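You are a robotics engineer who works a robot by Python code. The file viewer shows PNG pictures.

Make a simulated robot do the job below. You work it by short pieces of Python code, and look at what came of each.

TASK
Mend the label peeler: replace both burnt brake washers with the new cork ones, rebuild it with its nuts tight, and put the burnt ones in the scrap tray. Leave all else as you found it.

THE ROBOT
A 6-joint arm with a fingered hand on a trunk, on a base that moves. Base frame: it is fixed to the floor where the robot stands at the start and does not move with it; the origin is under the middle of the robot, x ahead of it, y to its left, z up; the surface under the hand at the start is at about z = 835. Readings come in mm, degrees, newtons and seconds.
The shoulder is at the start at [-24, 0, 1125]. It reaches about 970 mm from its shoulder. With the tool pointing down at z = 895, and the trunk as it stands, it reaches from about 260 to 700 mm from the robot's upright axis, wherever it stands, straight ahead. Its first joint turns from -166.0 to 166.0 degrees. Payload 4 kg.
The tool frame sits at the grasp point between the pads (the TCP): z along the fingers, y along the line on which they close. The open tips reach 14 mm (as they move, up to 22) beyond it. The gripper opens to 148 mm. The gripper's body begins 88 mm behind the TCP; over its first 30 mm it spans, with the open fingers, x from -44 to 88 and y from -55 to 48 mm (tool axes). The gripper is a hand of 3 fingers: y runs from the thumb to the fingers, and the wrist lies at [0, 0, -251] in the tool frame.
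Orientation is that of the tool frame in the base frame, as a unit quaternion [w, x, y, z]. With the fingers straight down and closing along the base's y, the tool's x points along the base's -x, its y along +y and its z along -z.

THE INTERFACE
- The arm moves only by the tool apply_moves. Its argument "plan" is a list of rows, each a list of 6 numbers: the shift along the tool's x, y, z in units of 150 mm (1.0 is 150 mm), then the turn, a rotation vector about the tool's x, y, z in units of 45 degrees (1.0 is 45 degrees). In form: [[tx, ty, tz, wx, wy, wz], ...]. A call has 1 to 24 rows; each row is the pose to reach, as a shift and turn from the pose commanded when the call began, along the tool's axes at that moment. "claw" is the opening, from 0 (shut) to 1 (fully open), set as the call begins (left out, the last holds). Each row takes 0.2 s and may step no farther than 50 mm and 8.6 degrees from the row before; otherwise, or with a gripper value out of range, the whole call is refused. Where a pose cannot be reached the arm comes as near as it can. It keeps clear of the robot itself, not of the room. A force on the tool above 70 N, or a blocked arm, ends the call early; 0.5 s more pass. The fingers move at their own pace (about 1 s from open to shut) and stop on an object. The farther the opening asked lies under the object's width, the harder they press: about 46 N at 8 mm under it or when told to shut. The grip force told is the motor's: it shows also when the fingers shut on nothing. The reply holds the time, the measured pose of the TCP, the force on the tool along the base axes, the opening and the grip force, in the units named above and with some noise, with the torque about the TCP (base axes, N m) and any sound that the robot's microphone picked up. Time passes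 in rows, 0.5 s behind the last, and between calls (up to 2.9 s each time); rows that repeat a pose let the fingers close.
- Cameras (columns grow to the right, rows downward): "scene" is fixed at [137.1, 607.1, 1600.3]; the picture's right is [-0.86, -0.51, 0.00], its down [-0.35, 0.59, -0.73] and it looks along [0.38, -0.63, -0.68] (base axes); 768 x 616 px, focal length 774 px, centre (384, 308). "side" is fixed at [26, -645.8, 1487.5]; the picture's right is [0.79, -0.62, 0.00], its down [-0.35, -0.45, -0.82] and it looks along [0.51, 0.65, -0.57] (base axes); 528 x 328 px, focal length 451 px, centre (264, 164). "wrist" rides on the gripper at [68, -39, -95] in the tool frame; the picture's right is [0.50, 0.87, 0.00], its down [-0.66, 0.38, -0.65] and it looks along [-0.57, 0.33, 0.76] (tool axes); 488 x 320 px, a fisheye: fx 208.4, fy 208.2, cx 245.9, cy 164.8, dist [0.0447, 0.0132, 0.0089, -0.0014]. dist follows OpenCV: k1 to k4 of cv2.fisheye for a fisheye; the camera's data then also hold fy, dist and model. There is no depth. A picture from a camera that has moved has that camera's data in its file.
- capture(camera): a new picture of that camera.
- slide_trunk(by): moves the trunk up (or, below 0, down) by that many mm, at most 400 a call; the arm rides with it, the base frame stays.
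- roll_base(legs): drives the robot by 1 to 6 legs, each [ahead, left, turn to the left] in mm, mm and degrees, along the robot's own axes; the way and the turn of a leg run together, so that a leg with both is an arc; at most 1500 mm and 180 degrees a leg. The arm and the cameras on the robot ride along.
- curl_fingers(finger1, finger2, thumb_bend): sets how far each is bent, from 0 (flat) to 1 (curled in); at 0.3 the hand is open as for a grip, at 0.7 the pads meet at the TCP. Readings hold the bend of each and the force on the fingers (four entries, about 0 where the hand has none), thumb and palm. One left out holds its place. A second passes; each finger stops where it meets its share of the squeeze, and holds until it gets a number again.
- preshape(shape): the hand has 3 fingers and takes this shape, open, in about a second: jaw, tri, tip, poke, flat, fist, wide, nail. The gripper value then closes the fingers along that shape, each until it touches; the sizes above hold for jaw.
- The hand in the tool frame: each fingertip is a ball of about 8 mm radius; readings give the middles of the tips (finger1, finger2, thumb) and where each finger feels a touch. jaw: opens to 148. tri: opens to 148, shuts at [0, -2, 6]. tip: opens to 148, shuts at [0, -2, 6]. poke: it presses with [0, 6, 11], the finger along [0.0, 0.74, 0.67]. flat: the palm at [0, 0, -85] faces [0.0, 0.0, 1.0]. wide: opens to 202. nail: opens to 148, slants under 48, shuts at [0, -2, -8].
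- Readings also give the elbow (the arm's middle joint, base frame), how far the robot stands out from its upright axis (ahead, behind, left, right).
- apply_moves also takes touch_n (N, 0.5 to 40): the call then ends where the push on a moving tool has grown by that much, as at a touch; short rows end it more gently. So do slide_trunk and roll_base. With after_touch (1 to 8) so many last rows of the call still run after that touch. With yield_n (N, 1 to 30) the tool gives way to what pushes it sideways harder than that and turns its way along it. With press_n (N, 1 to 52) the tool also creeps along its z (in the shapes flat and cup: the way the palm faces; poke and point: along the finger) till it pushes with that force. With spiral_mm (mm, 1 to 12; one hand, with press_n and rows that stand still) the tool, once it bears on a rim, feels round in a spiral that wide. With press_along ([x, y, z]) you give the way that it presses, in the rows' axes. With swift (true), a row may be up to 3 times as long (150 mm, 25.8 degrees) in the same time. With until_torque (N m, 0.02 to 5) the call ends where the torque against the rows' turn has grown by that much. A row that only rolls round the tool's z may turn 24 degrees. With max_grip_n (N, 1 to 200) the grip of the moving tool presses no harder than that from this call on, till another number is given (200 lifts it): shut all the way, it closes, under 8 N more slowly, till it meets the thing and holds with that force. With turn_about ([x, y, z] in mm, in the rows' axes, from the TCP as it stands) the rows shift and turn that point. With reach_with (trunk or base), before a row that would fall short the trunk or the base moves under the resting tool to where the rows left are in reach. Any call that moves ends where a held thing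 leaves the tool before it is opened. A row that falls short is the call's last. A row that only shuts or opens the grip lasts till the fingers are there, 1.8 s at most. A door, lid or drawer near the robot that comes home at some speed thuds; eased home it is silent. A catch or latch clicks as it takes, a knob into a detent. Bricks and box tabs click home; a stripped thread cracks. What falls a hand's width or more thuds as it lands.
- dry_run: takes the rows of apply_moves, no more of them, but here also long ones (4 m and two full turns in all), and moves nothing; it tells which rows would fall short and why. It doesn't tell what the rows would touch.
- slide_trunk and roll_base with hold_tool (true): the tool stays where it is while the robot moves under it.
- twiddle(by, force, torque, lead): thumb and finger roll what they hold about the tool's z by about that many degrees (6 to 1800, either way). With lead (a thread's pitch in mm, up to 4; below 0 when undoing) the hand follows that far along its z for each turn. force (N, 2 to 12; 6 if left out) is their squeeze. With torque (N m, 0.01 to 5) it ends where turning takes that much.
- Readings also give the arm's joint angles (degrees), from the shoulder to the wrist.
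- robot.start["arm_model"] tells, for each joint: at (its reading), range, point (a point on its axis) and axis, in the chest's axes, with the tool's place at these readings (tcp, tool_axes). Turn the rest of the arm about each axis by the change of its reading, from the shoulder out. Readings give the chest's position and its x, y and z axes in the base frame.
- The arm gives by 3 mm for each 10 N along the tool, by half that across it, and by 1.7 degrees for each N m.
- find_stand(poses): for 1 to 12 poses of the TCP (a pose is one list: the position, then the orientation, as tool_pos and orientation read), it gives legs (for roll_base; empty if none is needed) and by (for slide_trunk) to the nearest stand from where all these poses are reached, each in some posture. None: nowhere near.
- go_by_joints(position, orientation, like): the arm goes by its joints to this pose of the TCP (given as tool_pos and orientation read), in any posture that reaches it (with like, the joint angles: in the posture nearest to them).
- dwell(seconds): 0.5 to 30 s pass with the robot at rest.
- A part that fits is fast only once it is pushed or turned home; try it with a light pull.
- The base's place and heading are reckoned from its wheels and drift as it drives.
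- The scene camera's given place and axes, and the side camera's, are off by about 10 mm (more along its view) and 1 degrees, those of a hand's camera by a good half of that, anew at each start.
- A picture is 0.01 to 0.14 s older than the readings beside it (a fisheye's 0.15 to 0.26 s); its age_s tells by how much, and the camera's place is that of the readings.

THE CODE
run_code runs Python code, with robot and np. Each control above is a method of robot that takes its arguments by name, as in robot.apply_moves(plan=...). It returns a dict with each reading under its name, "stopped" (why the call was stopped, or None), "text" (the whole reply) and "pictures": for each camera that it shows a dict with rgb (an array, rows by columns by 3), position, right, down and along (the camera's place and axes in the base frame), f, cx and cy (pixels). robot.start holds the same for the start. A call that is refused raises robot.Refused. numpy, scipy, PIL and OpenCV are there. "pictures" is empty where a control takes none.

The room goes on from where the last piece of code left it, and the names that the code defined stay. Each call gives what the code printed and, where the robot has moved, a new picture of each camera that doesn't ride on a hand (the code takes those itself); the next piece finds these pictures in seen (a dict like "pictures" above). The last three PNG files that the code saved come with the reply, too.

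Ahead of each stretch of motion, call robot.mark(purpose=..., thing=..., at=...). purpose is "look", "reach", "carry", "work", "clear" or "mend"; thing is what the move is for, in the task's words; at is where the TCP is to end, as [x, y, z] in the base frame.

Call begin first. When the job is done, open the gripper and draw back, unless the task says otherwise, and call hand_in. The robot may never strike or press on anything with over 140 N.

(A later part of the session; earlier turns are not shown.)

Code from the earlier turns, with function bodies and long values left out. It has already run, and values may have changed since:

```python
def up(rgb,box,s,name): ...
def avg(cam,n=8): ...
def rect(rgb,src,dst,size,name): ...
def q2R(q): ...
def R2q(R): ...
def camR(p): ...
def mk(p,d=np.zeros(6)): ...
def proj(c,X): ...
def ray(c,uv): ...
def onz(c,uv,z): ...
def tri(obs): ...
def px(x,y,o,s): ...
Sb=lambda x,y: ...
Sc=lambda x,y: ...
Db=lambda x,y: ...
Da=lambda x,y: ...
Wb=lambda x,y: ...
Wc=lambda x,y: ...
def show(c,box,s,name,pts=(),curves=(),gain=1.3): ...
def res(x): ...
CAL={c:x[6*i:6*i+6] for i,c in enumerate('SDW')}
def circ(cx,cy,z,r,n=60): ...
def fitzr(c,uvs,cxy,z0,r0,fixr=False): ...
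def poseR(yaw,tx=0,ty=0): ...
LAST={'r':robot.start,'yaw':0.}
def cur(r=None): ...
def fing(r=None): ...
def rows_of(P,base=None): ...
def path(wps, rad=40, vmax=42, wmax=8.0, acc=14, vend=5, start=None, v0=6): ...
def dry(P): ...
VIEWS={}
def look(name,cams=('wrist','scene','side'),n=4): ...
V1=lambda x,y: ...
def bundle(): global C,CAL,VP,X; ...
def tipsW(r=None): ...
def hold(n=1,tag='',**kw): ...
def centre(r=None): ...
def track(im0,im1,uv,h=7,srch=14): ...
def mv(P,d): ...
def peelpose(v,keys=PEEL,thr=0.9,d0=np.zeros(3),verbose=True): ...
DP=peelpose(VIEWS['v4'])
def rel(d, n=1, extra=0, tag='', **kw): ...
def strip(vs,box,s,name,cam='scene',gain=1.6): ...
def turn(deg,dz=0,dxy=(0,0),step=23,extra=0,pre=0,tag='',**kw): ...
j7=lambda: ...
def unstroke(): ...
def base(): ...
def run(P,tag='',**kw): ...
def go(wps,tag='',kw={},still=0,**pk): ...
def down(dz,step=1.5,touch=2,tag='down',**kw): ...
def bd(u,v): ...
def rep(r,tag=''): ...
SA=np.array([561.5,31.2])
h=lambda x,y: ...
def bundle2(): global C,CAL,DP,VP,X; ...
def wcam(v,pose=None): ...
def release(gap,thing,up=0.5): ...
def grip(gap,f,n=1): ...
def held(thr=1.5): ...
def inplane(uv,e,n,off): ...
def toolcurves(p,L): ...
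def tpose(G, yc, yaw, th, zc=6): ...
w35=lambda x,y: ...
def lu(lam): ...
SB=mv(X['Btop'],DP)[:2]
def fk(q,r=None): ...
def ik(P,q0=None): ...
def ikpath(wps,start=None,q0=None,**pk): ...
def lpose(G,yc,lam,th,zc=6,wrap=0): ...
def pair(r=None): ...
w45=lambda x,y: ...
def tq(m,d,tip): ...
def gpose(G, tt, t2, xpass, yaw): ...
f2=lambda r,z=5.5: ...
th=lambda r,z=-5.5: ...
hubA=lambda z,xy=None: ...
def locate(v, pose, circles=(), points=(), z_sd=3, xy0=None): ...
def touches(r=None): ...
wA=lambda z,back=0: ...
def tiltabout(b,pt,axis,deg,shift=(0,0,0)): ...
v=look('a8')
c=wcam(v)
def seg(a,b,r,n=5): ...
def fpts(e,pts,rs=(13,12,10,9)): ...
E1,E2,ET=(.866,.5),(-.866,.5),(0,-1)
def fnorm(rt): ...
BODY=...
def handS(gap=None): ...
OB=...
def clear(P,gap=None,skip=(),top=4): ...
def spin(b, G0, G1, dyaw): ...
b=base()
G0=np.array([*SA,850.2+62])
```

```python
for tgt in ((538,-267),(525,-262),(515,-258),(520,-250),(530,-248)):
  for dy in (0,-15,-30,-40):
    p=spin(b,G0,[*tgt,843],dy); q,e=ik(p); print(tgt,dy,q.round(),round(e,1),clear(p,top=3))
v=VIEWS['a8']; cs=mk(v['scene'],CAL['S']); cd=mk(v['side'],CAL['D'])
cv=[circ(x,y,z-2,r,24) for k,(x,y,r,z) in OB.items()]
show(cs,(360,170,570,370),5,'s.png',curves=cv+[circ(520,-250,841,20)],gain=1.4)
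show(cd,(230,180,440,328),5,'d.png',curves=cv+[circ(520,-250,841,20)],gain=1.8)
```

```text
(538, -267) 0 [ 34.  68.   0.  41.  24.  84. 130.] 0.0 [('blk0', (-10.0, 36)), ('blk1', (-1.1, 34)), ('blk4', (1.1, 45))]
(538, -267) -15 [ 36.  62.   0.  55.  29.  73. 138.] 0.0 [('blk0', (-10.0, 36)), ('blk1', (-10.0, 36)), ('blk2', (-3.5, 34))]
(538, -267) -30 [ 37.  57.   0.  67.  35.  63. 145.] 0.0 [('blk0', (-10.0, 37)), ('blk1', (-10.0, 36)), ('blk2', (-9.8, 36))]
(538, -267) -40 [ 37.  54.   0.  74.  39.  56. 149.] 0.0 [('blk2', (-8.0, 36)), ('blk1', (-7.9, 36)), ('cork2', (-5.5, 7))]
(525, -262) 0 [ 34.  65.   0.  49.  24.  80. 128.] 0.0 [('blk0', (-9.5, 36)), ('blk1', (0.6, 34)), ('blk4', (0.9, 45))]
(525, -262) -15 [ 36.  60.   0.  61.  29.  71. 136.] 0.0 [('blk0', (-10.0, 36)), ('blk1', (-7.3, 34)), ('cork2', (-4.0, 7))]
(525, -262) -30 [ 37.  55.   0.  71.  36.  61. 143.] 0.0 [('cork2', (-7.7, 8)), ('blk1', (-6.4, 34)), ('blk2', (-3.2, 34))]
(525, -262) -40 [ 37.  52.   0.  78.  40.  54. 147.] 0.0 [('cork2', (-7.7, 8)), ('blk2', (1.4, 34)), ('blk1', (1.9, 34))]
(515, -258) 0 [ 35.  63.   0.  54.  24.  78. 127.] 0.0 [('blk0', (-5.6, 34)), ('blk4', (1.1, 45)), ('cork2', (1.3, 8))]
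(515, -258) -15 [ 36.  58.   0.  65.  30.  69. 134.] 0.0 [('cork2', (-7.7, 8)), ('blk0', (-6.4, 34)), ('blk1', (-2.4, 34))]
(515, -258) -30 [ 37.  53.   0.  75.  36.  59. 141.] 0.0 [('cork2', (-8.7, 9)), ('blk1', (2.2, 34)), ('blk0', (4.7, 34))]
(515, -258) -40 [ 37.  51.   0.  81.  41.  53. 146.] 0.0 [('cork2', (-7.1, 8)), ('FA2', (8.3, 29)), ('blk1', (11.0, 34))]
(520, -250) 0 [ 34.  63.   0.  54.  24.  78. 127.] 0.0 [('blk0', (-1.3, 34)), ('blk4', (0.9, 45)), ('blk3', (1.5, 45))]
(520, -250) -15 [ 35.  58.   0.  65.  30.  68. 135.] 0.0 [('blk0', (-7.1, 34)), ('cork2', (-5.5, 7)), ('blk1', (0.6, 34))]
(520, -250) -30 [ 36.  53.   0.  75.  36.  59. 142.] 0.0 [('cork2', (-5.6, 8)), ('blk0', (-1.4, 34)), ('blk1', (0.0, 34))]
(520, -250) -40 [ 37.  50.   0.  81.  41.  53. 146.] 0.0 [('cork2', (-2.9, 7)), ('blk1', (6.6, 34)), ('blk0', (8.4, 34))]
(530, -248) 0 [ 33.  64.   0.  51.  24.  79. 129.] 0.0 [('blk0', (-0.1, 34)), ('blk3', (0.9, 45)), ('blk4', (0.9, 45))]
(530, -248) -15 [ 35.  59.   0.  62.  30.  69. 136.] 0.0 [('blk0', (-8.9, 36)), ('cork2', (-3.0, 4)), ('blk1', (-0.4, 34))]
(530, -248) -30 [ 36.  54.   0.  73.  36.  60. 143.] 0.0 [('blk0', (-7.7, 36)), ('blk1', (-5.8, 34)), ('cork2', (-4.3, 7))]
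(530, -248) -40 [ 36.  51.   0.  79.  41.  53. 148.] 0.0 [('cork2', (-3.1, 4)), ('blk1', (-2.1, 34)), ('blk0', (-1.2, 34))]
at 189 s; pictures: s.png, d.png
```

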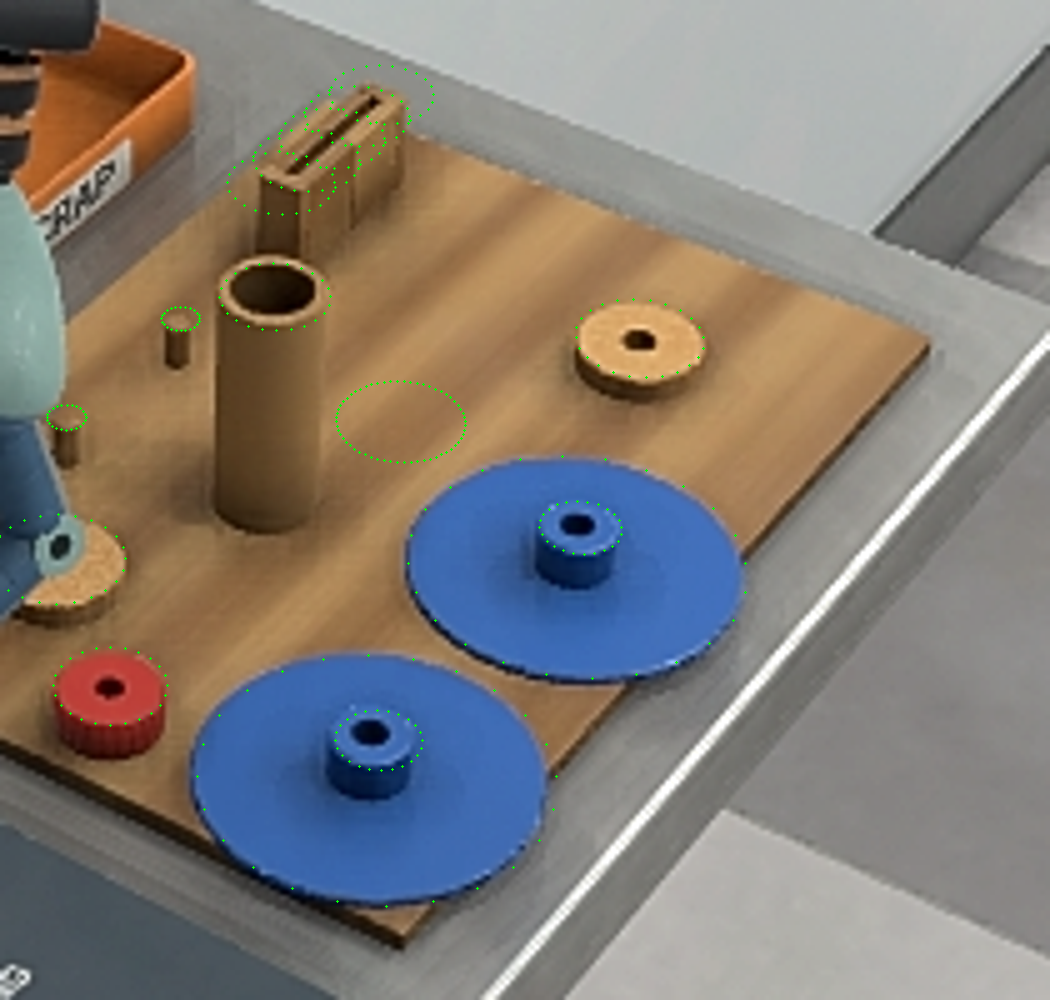

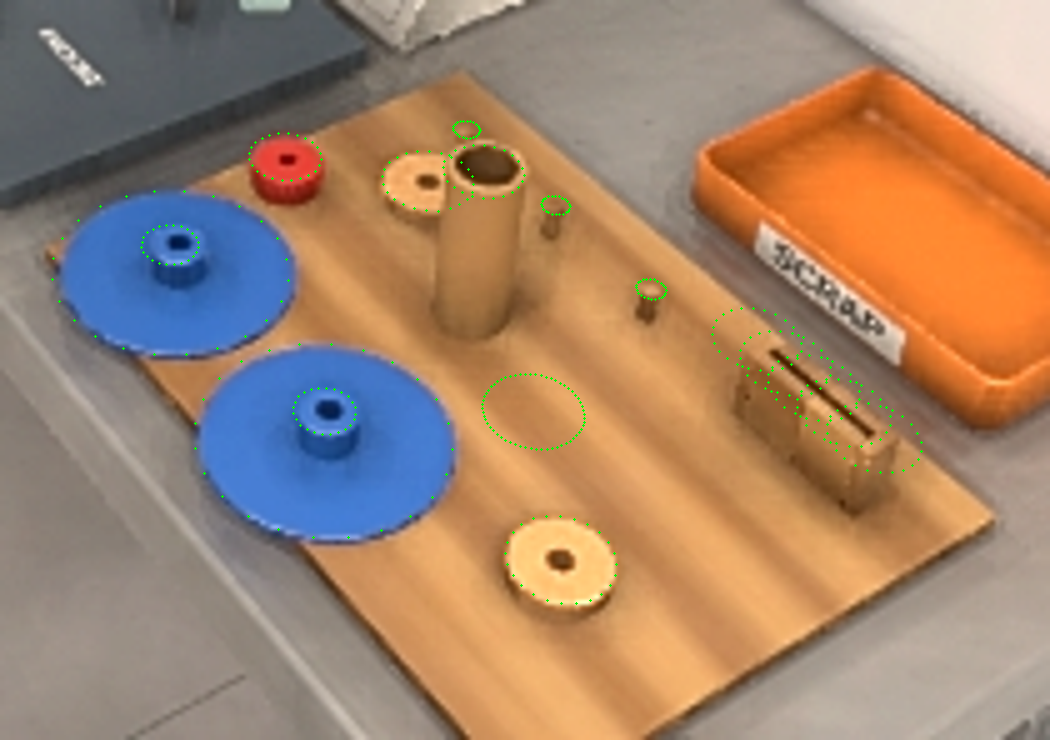

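```python
for i in range(5): OB.pop('blk%d'%i)
for i,y in enumerate(np.linspace(-301,-357,8)): OB['blk%d'%i]=(589.5-(i*.7),y,10,879)
def unlean(p,G,deg):
    tt=np.array(LAST['r']['fingertips']); a=poseR(*p[3:])@(tt[2]-tt[1]); a[2]=0
    c=[tiltabout(p,np.array(G,float),a,s*deg) for s in (1,-1)]; return min(c,key=lambda x:np.hypot(*x[4:]))
out=[]
for tx in (515,522,529,536):
 for ty in (-250,-258,-266):
  for dy in (0,8,16,24):
   for ul in (0,7):
    p=unlean(spin(b,G0,[tx,ty,843],dy),[tx,ty,848],ul); q,e=ik(p); cl=clear(p,top=2)
    if e<0.1 and q[3]>30: out.append((cl[0][1][0],tx,ty,dy,ul,q.round().tolist(),cl))
for o in sorted(out,reverse=True)[:8]: print(o)
for o in sorted([o for o in out if o[4]==0],reverse=True)[:3]: print(o)
```

```text
(11.3, 515, -266, 24, 7, [30.0, 67.0, 0.0, 42.0, 10.0, 85.0, 115.0], [('FA2', (11.3, 29)), ('blk4', (11.7, 45))])
(10.7, 522, -266, 16, 7, [31.0, 67.0, 0.0, 42.0, 13.0, 85.0, 122.0], [('blk6', (10.7, 45)), ('blk7', (11.1, 45))])
(10.6, 529, -266, 16, 7, [30.0, 69.0, 0.0, 38.0, 13.0, 87.0, 122.0], [('peg3', (10.6, 38)), ('blk0', (12.4, 33))])
(9.9, 529, -258, 8, 7, [31.0, 65.0, 0.0, 45.0, 15.0, 82.0, 128.0], [('blk6', (9.9, 45)), ('blk7', (9.9, 45))])
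(9.7, 529, -250, 0, 7, [31.0, 62.0, 0.0, 52.0, 18.0, 77.0, 134.0], [('blk6', (9.7, 45)), ('blk7', (9.7, 45))])
(9.2, 515, -266, 16, 7, [31.0, 65.0, 0.0, 45.0, 13.0, 83.0, 121.0], [('FA2', (9.2, 29)), ('blk6', (9.7, 45))])
(8.9, 522, -266, 24, 7, [30.0, 69.0, 0.0, 38.0, 10.0, 88.0, 116.0], [('peg3', (8.9, 37)), ('blk4', (14.6, 45))])
(8.3, 522, -258, 16, 7, [30.0, 66.0, 0.0, 44.0, 13.0, 83.0, 122.0], [('peg3', (8.3, 37)), ('FA2', (9.2, 29))])
(5.1, 522, -250, 24, 0, [30.0, 72.0, 0.0, 33.0, 16.0, 93.0, 114.0], [('peg3', (5.1, 37)), ('blk3', (6.5, 45))])
(4.6, 529, -258, 16, 0, [32.0, 72.0, 0.0, 33.0, 18.0, 92.0, 119.0], [('blk6', (4.6, 45)), ('blk5', (5.2, 45))])
(3.6, 515, -266, 24, 0, [32.0, 73.0, 0.0, 31.0, 15.0, 94.0, 112.0], [('blk5', (3.6, 45)), ('blk6', (3.8, 45))])
at 189 s; pictures: none, as the robot has not moved
```

```python
b=base(); BA=np.array([524.,-266])
pT=unlean(spin(b,G0,[*BA,843],16),[*BA,848],8); print(pT.round(1))
W=[b+[0.5,0,104,0,0,0],pT+[0,0,150,0,0,0],pT+[0,0,12,0,0,0]]
pk=dict(rad=[30,70],vmax=34,acc=10,vend=5)
P=path(W,start=b,**pk); print(len(P),clear(P,skip=('spA',)),clear(P[8:],top=2))
Q=ikpath(W,**pk); print(Q[:,-1].max(),Q.min(0).round(),Q.max(0).round())
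print(P[:9,:3].round())
robot.mark(purpose='carry',thing='burnt brake washer',at=[float(x) for x in pT[:3]])
if Q[:,-1].max()<0.5:
    r=go(W,'carry',**pk); pair(); touches()
    v=look('a9'); c=wcam(v); show(c,(60,20,440,320),3,'w.png',curves=[circ(*BA,843,20)],gain=1.3)
```

```text
[ 524.8 -279.5  847.9 -246.3   16.8   12.4]
19 [('peg3', (17.4, 38)), ('blk0', (17.6, 37)), ('FA2', (20.9, 29)), ('blk6', (24.0, 45))] [('peg3', (17.4, 38)), ('blk0', (17.6, 37))]
1.688249540165998e-10 [  9.  37.   0.  42.  12.  64. 122.   0.] [ 31.  66.   0.  78.  30.  94. 150.   0.]
[[ 559.   18.  926.]
 [ 559.   18.  945.]
 [ 559.   18.  973.]
 [ 559.   15. 1005.]
 [ 556.  -13. 1017.]
 [ 552.  -45. 1015.]
 [ 548.  -77. 1012.]
 [ 544. -109. 1010.]
 [ 541. -141. 1008.]]
carry n=19 t 191.9 pose [542.3, -140.3, 1008.0, -253.0, 21.3, 8.5] F [-0.3, -0.2, -0.4] T [-0.04, 0.01, 0.01] gap 31.0 grip 0.1 stop stopped in row 11: the held thing left the tool; the commanded pose is now the measured one {'stopped in row 11': 'the held thing left the tool; the commanded pose is now the measured one'}
   pair: r2 25.5 rt 25.9 span 46.8 yc 12.7 side -0.0 z 6.3 -7.4 mid [ 545.6 -128.9 1012.6] dz -2.9 ff [0.0, 0.1, 0.0, 0.0, 0.0, 0.0] touch None
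at 192 s; pictures: scene, side, w.png
```

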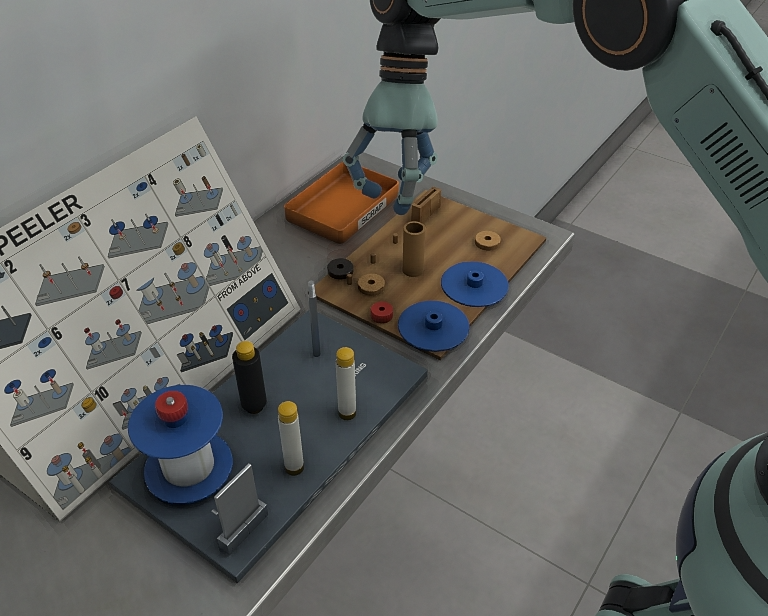

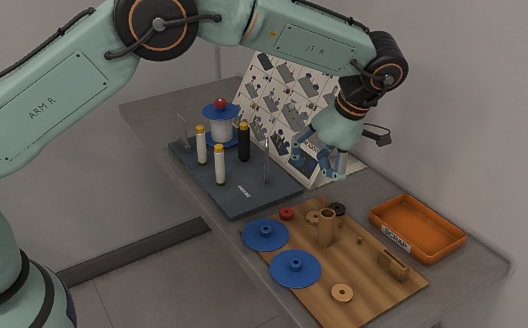

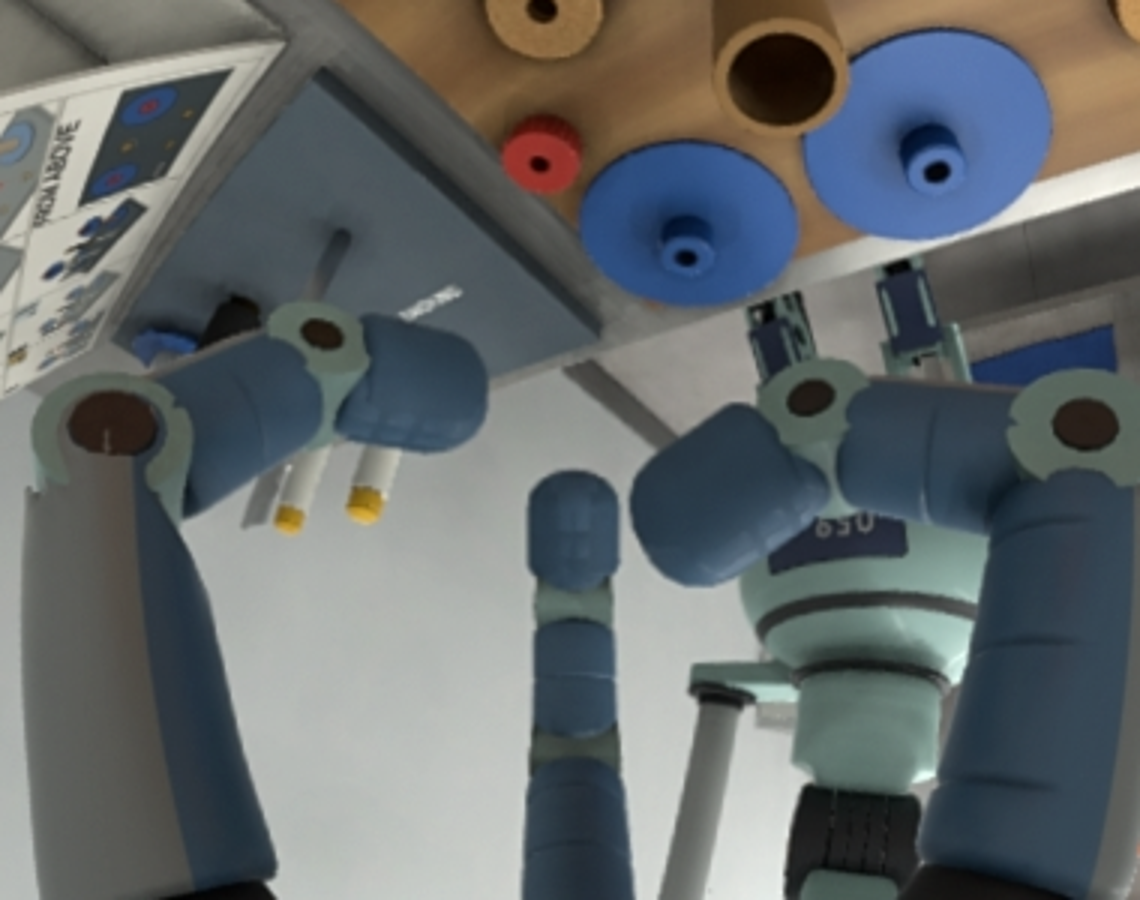

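```python
v=VIEWS['a9']; cs=mk(v['scene'],CAL['S']); cd=mk(v['side'],CAL['D'])
print(onz(cs,np.array([[339.5,266.5]]),850), onz(cd,np.array([[338,208]]),850))
show(cs,(305,235,425,335),8,'s.png',curves=[circ(573.3,-131.3,851,20,30)],gain=1.5)
show(cd,(270,185,380,260),8,'d.png',curves=[circ(573.3,-131.3,851,20,30)],gain=1.9)
show(wcam(v),(0,0,488,320),2.5,'w.png',gain=1.3)
print(peelpose(v), DP); print(LAST['r']['text'])
```

```text
[[ 633.53408721 -138.34710076  850.        ]] [[ 633.4197889  -140.69564732  850.        ]]
peeler shift [-1.34 -7.38 -0.89] [('S', 'Btop', [0.0, 0.1]), ('S', 'cap1', [-0.1, -0.0]), ('S', 'cap2', [0.1, 0.0]), ('S', 'cap3', [-0.1, -0.1]), ('S', 'pl_nl', [-0.0, 0.1]), ('D', 'Btop', [-0.0, 0.2]), ('D', 'cap1', [-0.0, 0.2]), ('D', 'cap2', [0.1, 0.0]), ('D', 'pl_nr', [0.2, -0.0]), ('D', 'pl_nl', [0.1, -0.0]), ('D', 'pl_fr', [-0.3, 0.4])]
[-1.33636139 -7.38266528 -0.89188615] [-1.70558407 -7.35406238 -0.97027534]
clock: 191.9
tool_pos: [542.3, -140.3, 1008.0]
orientation: [-0.105, 0.788, -0.583, -0.169]
contact_force: [-0.3, -0.2, -0.4]
torque: [-0.04, 0.01, 0.01]
finger_gap: 31.0
finger_force: 0.1
shape: fingers
bend: [0.78, 0.6, 0.53]
finger forces: [0.0, 0.1, 0.0, 0.0, 0.0, 0.0]
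fingertips: [[16.5, 8.6, -32.0], [-21.8, 13.2, 6.3], [-0.1, -25.9, -7.4]]
joint angles: [21.8, 43.1, 0.0, 62.5, 19.4, 84.0, 136.3]
elbow: [265.0, -104.1, 1336.0]
joints allow a turn about the tool's z of: [30.0, -300.0]
trunk travel left (down, up): [-275.0, 42.0]
robot x, y, heading: [3.9, -1.5, -0.2]
stands out: [638.0, 278.0, 358.0, 294.0]
chest position: [-54.6, 1.2, 1129.0]
chest axes: [[0.9912, -0.0002, -0.1321], [0.0, 1.0, -0.0012], [0.1321, 0.0012, 0.9912]]
stopped in row 11: the held thing left the tool; the commanded pose is now the measured one
at 192 s; pictures: s.png, d.png, w.png
```

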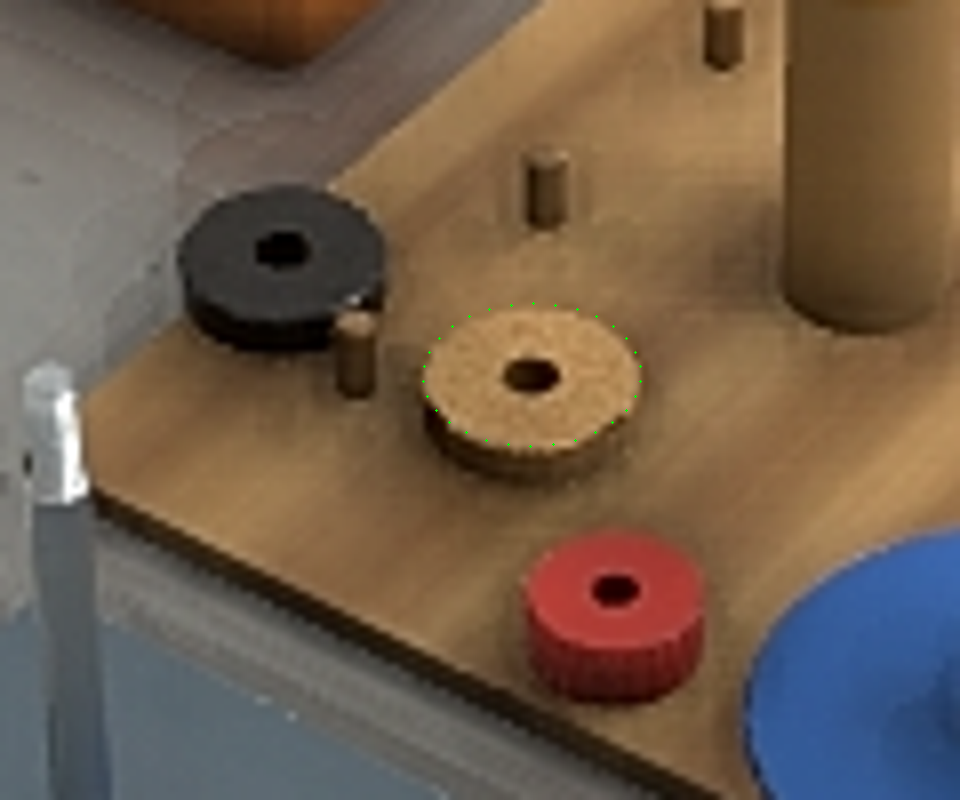

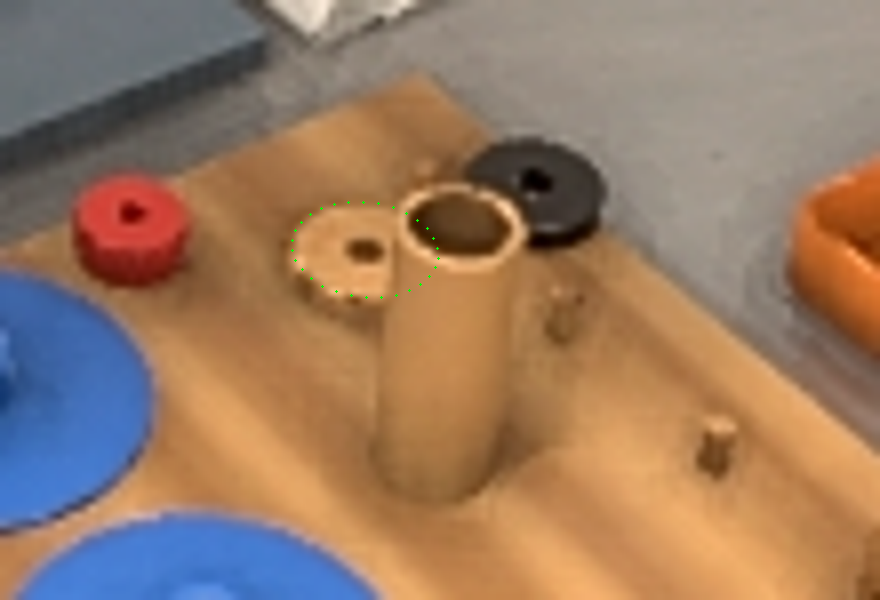

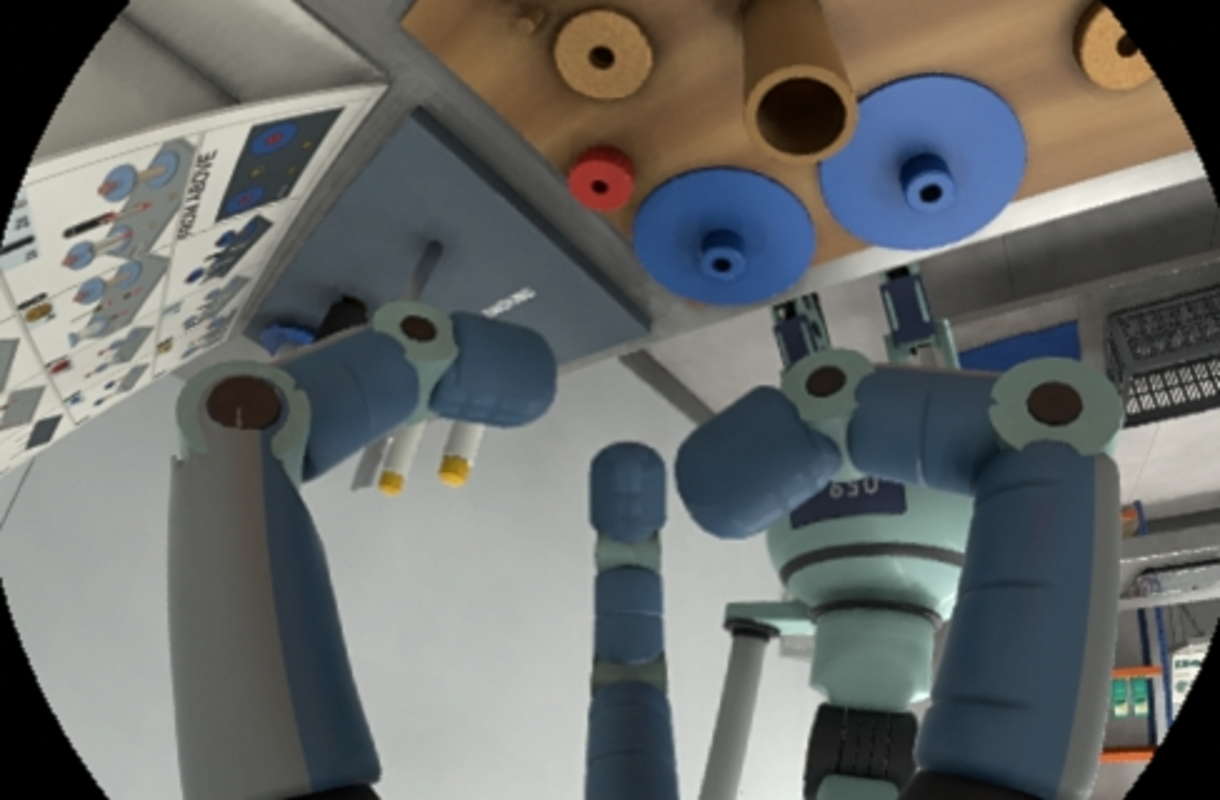

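```python
BA=np.array([633.5,-139.5]); OB['burntA']=(*BA,20,853)
K2=np.array([468.7,-313.4]); pT=np.r_[K2,876,-230,0,0]
robot.mark(purpose='reach',thing='new cork washer',at=[*[float(x) for x in K2],856.0])
r=rep(robot.preshape(shape='nail'),'nail'); fing()
b=base(); W=[np.r_[K2+[8,20],975,-232,0,0],pT]; pk=dict(rad=70,vmax=40,acc=12,vend=5)
P=path(W,start=b,**pk); print(len(P),clear(P,gap=148,top=3),clear(P,gap=46,top=3)); Q=ikpath(W,**pk); print(Q[:,-1].max(),Q.min(0).round(),Q.max(0).round())
r=go(W,'reach',kw=dict(claw=46/148,max_grip_n=30),**pk); fing(); print(centre())
v=look('c0'); c=wcam(v); show(c,(150,70,360,250),5,'w.png',curves=[circ(*K2,853,20),circ(*K2,853,5.3,20)],gain=1.2)
```

```text
nail t 192.8 pose [541.6, -142.3, 1007.8, -253.2, 21.4, 8.4] F [-1.2, -0.7, -0.6] T [-0.01, 0.02, 0.01] gap 143.6 grip 0.0 stop None 
   bend [0.32, 0.31, 0.32] ff [0.0, 0.1, 0.1, 0.1, 0.0, 0.1] tips [[67.4, 38.8, 6.8], [-69.8, 40.5, 6.8], [0.8, -81.2, 5.4]] j [21.8, 42.9, 0.0, 62.7, 19.4, 84.0, 136.2]
10 [('core', (28.1, 44)), ('FA2', (36.5, 29)), ('peg3', (51.1, 44))] [('cork2', (11.2, 29)), ('FA2', (37.9, 29)), ('core', (52.8, 44))]
1.1896190699189901e-09 [ 22.  36.   0.  64.   5.  46. 104.   0.] [ 33.  43.   0.  84.  18.  83. 134.   0.]
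reach n=10 t 195.3 pose [467.9, -312.6, 875.9, -230.1, 0.2, -0.1] F [0.5, 0.3, -0.6] T [0.01, -0.02, -0.01] gap 47.3 grip 0.0 stop None 
   bend [0.62, 0.62, 0.5] ff [0.0, 0.0, 0.0, 0.0, 0.0, 0.1] tips [[26.0, 15.6, -8.7], [-26.1, 15.3, -9.0], [0.5, -31.1, -6.6]] j [32.7, 43.1, 0.0, 84.6, 5.9, 46.1, 103.6]
[ 468.33 -312.32  884.     30.57]
at 195 s; pictures: scene, side, w.png
```

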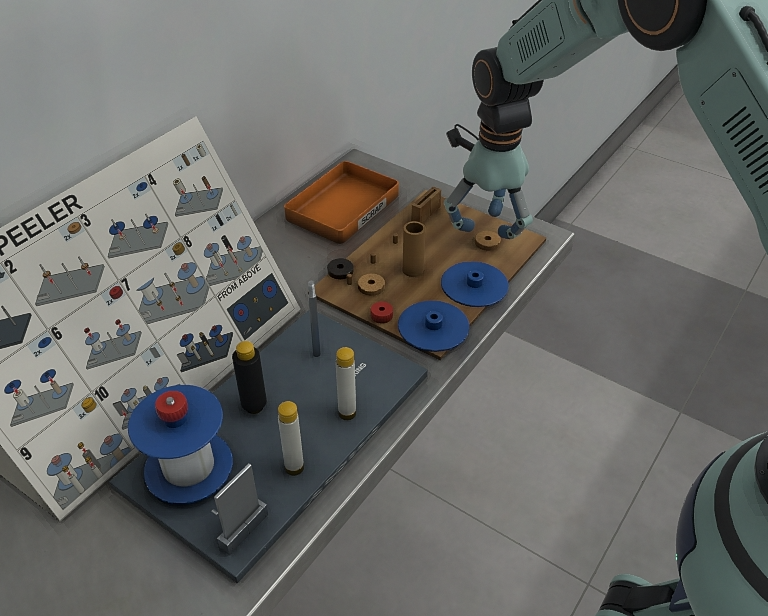

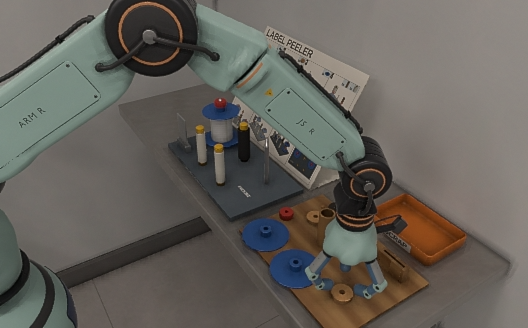

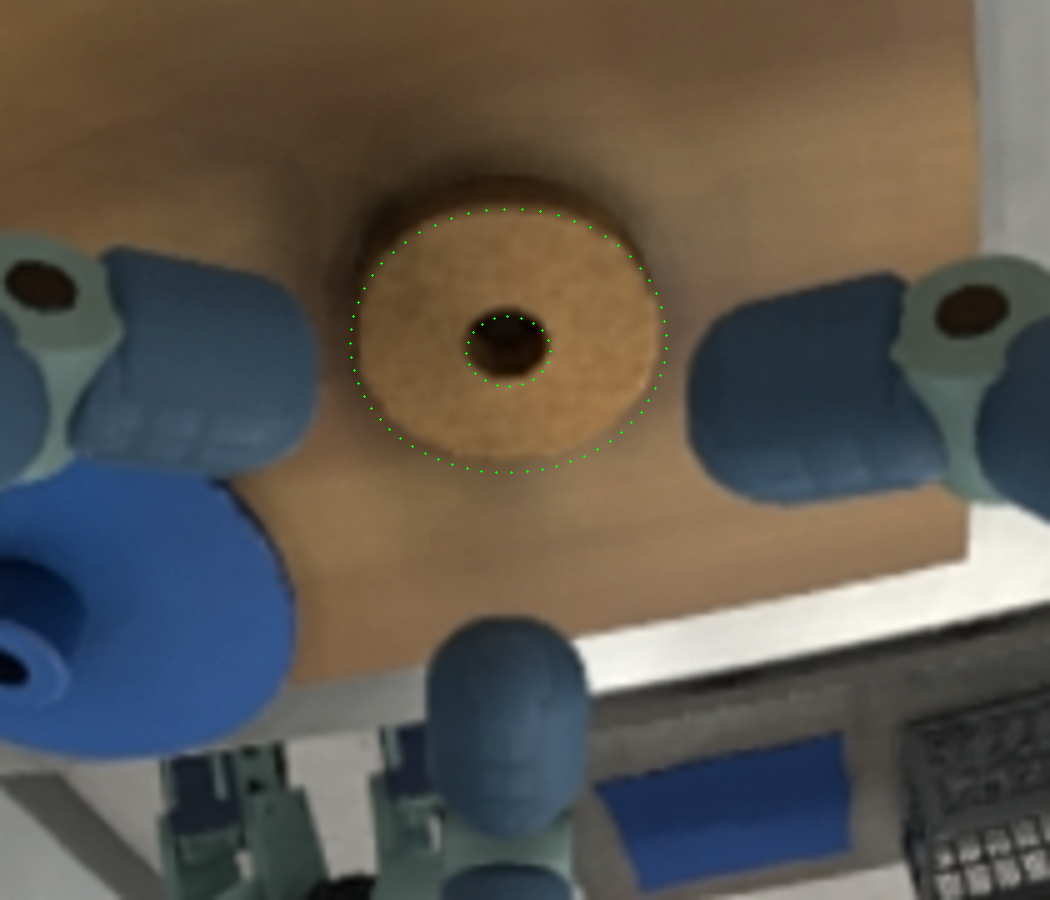

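```python
b=base()
r=run([np.r_[K2,z,b[3:]] for z in (868,858,851.5)],'down')
r=run([np.r_[K2,z,b[3:]] for z in (849,847,845.5,844,842.7,841.5)],'touch',touch_n=2.5); fing(); touches(); print(centre())
v=look('c1'); c=wcam(v); show(c,(150,90,360,270),5,'w.png',curves=[circ(*K2,852,20),circ(*K2,852,5.3,20)],gain=1.4)
```

```text
down t 196.2 pose [466.3, -311.9, 851.8, -230.1, 0.2, -0.1] F [0.9, 0.2, -0.4] T [-0.02, 0.0, -0.01] gap 48.2 grip 0.1 stop None 
touch t 197.9 pose [469.1, -312.9, 842.3, -230.1, 0.2, -0.1] F [0.2, -0.2, 3.0] T [-0.03, 0.0, -0.02] gap 48.2 grip 9.2 stop None 
   bend [0.62, 0.62, 0.5] ff [0.8, 1.0, 0.0, 0.0, 0.4, 0.0] tips [[27.6, 16.1, -9.2], [-26.9, 14.6, -9.0], [0.2, -30.3, -8.1]] j [32.4, 46.4, 0.0, 84.4, 6.1, 42.9, 103.4]
    f1 touch world [ 474.3 -339.1  841.8] rel tip [-0.2  5.4 -9.6]
    f2 touch world [ 443.2 -305.9  843.3] rel tip [ 2.6 -4.2 -8. ]
    th touch world [ 493.8 -292.7  842. ] rel tip [ 1.4  0.9 -8.5]
[ 469.06 -313.94  851.07   30.97]
at 198 s; pictures: scene, side, w.png
```

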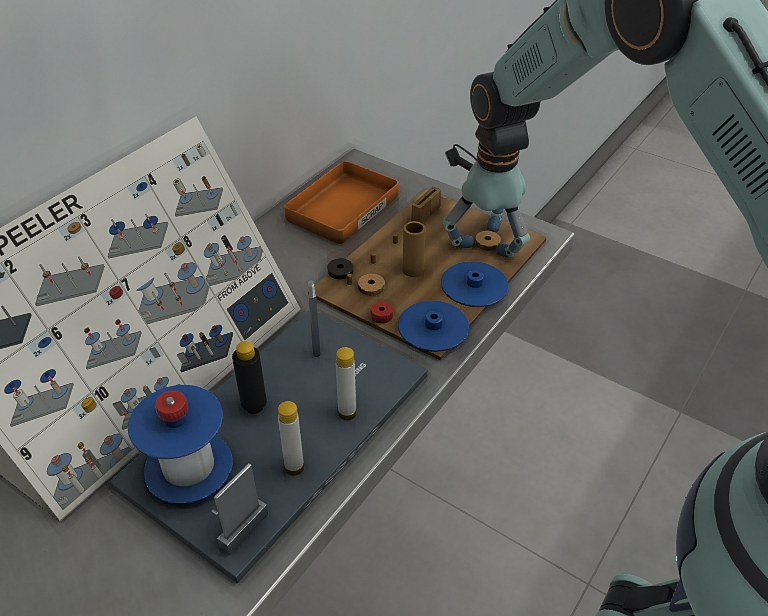

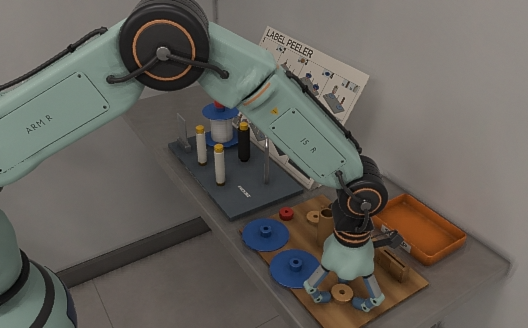

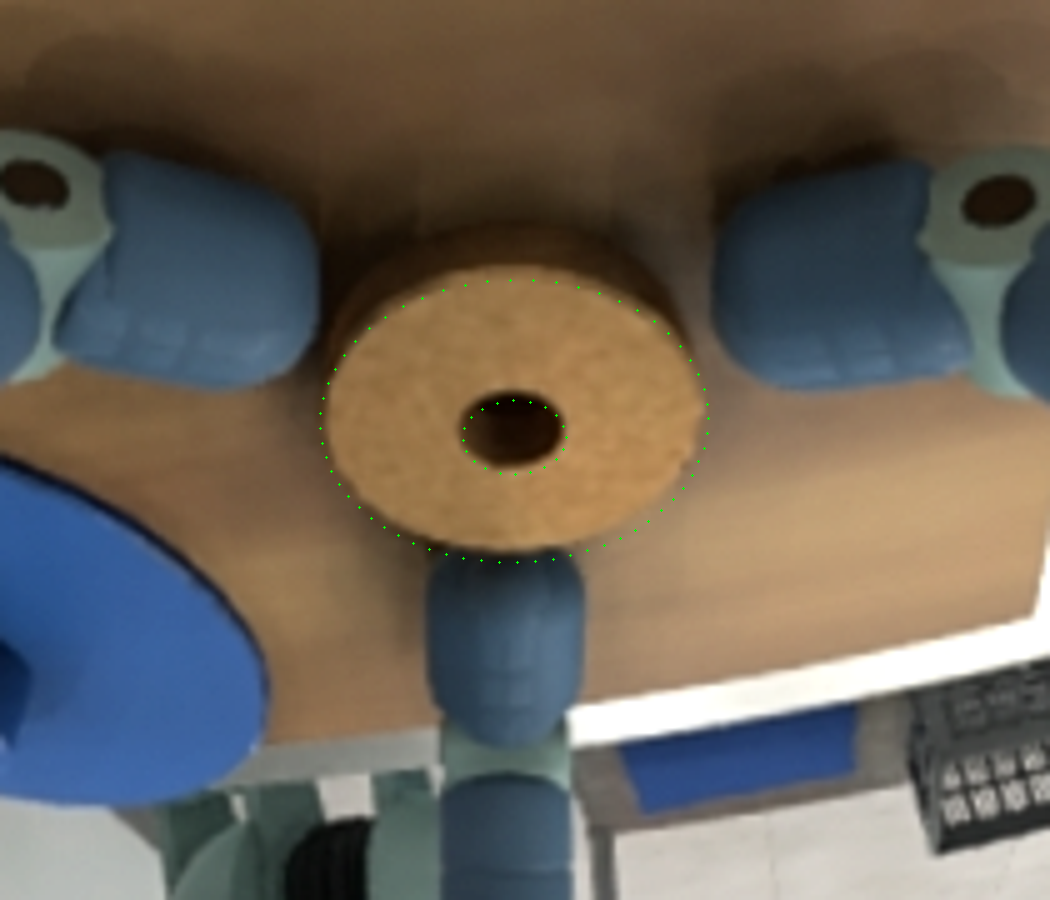

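```python
r=grip(29,8); touches()
b=base(); robot.mark(purpose='carry',thing='new cork washer',at=[*[float(x) for x in SA],900.0])
if held(1.0):
    r=run([b+[0,0,z,0,0,0] for z in (3,9,17,25)],'lift'); fing(); touches(); print(centre())
v=look('c2'); c=wcam(v); p=cur(); show(c,(150,90,360,270),5,'w.png',curves=[circ(*p[:2],p[2]+9,20),circ(*p[:2],p[2]+9,5.3,20)],gain=1.4)
```

```text
grip t 198.6 pose [468.3, -312.2, 841.2, -230.1, 0.2, -0.1] F [-0.3, -0.8, 1.1] T [-0.01, 0.0, 0.02] gap 36.9 grip 8.1 stop None {'mean force': [0.1, 0.11, 0.51]}
   bend [0.67, 0.67, 0.53] ff [4.4, 4.8, 0.1, 0.1, 4.1, 0.1] tips [[21.5, 12.2, -10.0], [-21.7, 12.6, -9.9], [0.0, -26.6, -8.9]] j [32.4, 46.5, 0.0, 84.4, 6.2, 42.8, 103.4]
   centre [ 469.   -311.34  850.8    25.48]
    f1 touch world [ 469.6 -330.3  849.2] rel tip [-3.1  6.2 -1.9]
    f2 touch world [ 451.  -306.2  850.3] rel tip [ 6.3 -2.5 -0.8]
    th touch world [ 483.  -297.4  850. ] rel tip [-5.7 -2.3 -0.2]
lift t 199.7 pose [469.0, -313.0, 867.5, -230.1, 0.2, -0.1] F [-0.2, 0.1, -0.3] T [-0.01, 0.01, 0.01] gap 36.5 grip 5.6 stop None 
   bend [0.67, 0.66, 0.52] ff [3.0, 3.2, 0.0, 0.0, 3.0, 0.0] tips [[21.5, 12.2, -10.0], [-22.1, 11.1, -8.9], [-0.2, -27.5, -9.4]] j [32.7, 44.0, 0.0, 84.5, 5.9, 45.2, 103.5]
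    f1 touch world [ 470.6 -331.2  877. ] rel tip [-2.8  6.1 -0.4]
    f2 touch world [ 451.8 -306.3  875.8] rel tip [ 5.6 -3.  -0.6]
    th touch world [ 483.2 -297.7  876.7] rel tip [-6.8 -2.5 -0.3]
[ 470.43 -311.88  876.94   25.65]
at 200 s; pictures: scene, side, w.png
```

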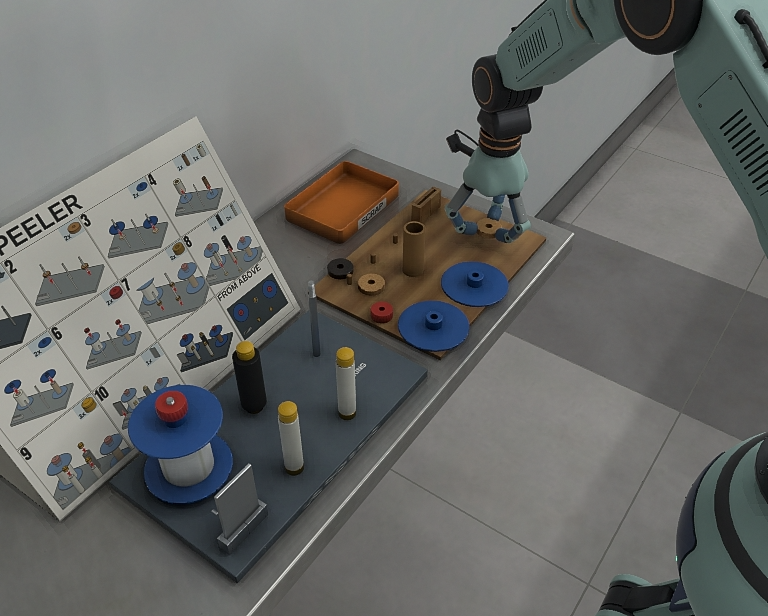

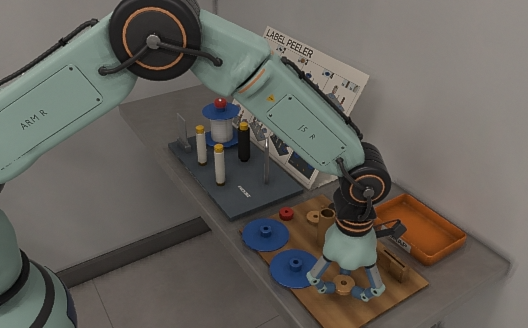

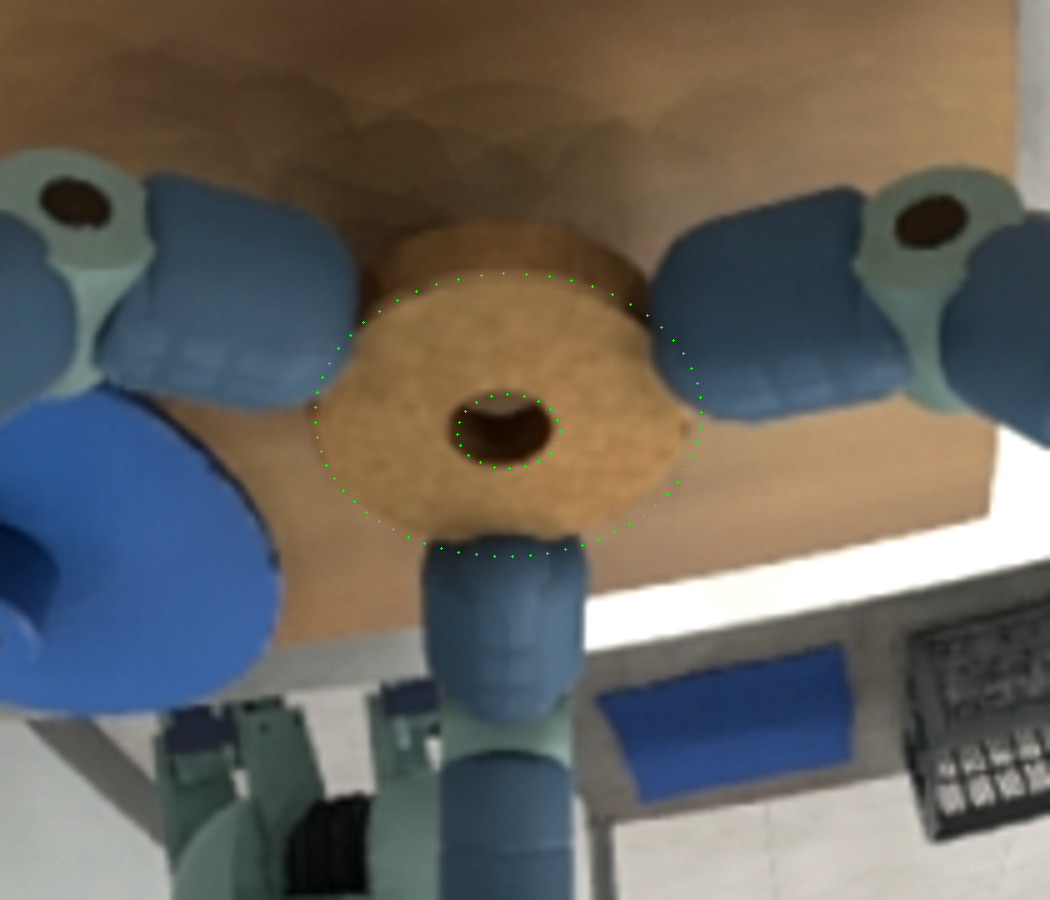

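```python
OB.pop('cork2'); b=base(); T=SA-[0.3,0.8]
W=[np.r_[b[:2]+[0,15],985,b[3:]],np.r_[T+[-4,-20],1020,b[3:]],np.r_[T,1006,b[3:]]]; pk=dict(rad=[80,25],vmax=36,acc=10,vend=4)
P=path(W,start=b,**pk); print(len(P),clear(P,gap=36,top=3)); Q=ikpath(W,**pk); print(Q[:,-1].max(),Q.min(0).round(),Q.max(0).round())
r=go(W,'carry',**pk); fing(); touches()
v=look('c3'); c=wcam(v); p=cur(); show(c,(190,70,320,220),7,'w.png',curves=[circ(*p[:2],p[2]+9,20),circ(*p[:2],p[2]+9,5.3,20),circ(*SA,979,4,16),circ(*SA,956,5,16),circ(*SA,850,5,16)],gain=1.3)
```

```text
16 [('spA', (20.2, 44)), ('FA2', (38.8, 29)), ('core', (57.3, 34))]
5.173887984710746e-10 [ -3.  28.   0.  80.  -0.  46. 104.   0.] [ 33.  43.   0.  88.   6.  62. 143.   0.]
carry n=16 t 203.2 pose [561.6, 32.4, 1007.2, -230.1, 0.2, -0.1] F [-0.9, -0.8, 0.0] T [-0.02, -0.01, 0.0] gap 36.1 grip 7.8 stop None 
   bend [0.67, 0.67, 0.53] ff [3.8, 4.4, 0.1, 0.0, 3.6, 0.0] tips [[21.5, 12.2, -10.0], [-21.1, 11.8, -9.6], [-0.1, -27.7, -7.2]] j [-3.2, 31.7, 0.0, 79.6, -0.4, 61.0, 143.5]
    f1 touch world [ 563.6   13.9 1016.1] rel tip [-2.5  5.9 -1. ]
    f2 touch world [ 543.7   38.9 1015. ] rel tip [ 4.7 -2.  -1.8]
    th touch world [ 576.6   46.9 1015.5] rel tip [-6.2 -3.4  1. ]
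at 203 s; pictures: scene, side, w.png
```

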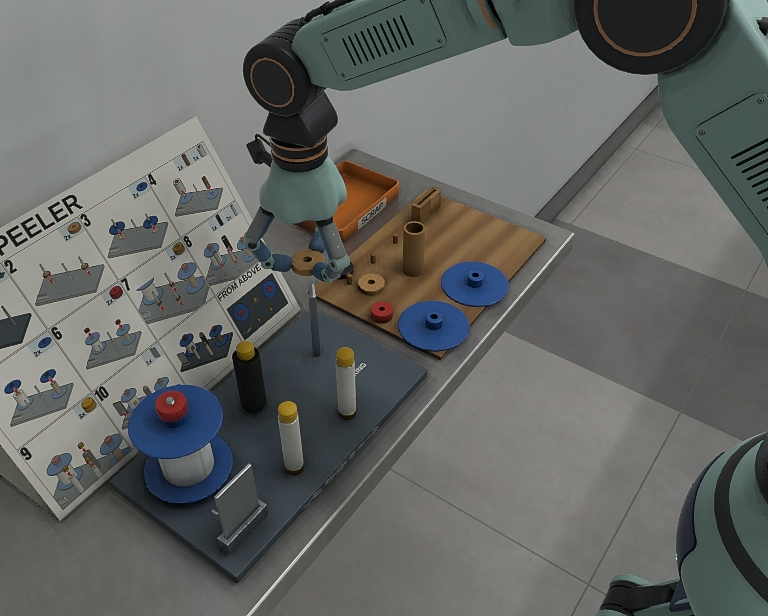

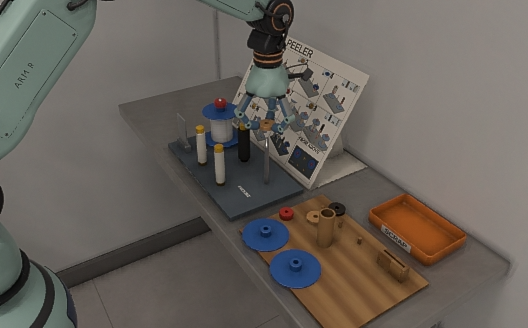

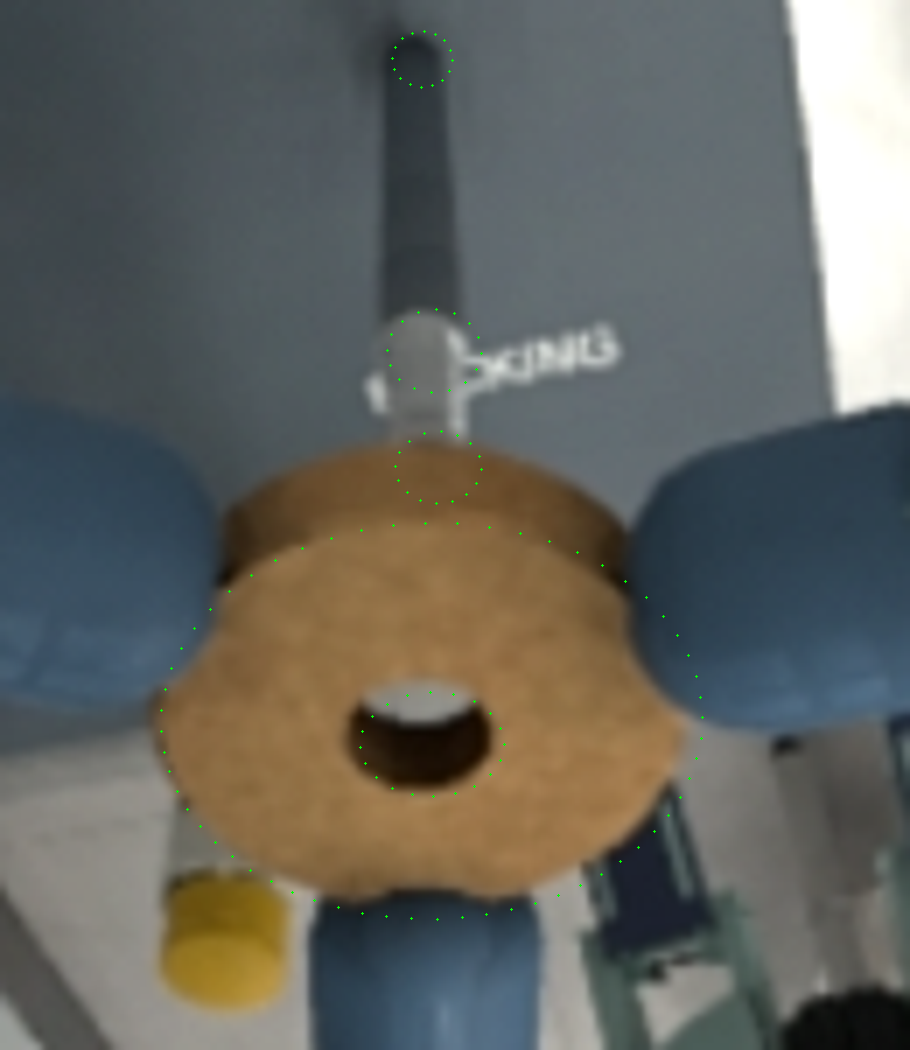

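```python
b=base(); T=b[:2]+[-0.2,-0.6]
r=run([np.r_[T,z,b[3:]] for z in (998,989,984)],'down')
r=run([np.r_[T,z,b[3:]] for z in (981,978,975,971,966,961,957,954,951,947,943)],'thread',touch_n=2.0); fing()
v=look('c4'); c=wcam(v); p=cur(); show(c,(170,70,340,270),5,'w.png',curves=[circ(*p[:2],p[2]+9,20),circ(*SA,979,4,16),circ(*SA,956,5,16),circ(*SA,850,5,16)],gain=1.3)
```

```text
down t 204.1 pose [561.7, 32.0, 983.5, -230.1, 0.2, -0.1] F [-0.8, 0.7, -0.3] T [0.01, 0.02, 0.0] gap 36.1 grip 8.0 stop None 
thread t 206.5 pose [560.0, 31.8, 956.3, -230.1, 0.2, -0.1] F [0.6, -0.2, -0.2] T [0.0, 0.0, 0.01] gap 36.1 grip 8.3 stop stopped in row 9: the force on the tool changed by as much as was asked; the commanded pose now lies on the row's line, as far along as the tool got {'stopped in row 9': "the force on the tool changed by as much as was asked; the commanded pose now lies on the row's line, as far along as the tool got"}
   bend [0.67, 0.67, 0.53] ff [4.6, 4.6, 0.1, 0.0, 3.7, 0.0] tips [[21.5, 12.2, -10.0], [-21.1, 11.8, -9.6], [-0.3, -25.7, -8.2]] j [-3.1, 35.0, 0.0, 82.6, -0.4, 54.7, 143.4]
at 207 s; pictures: scene, side, w.png
```

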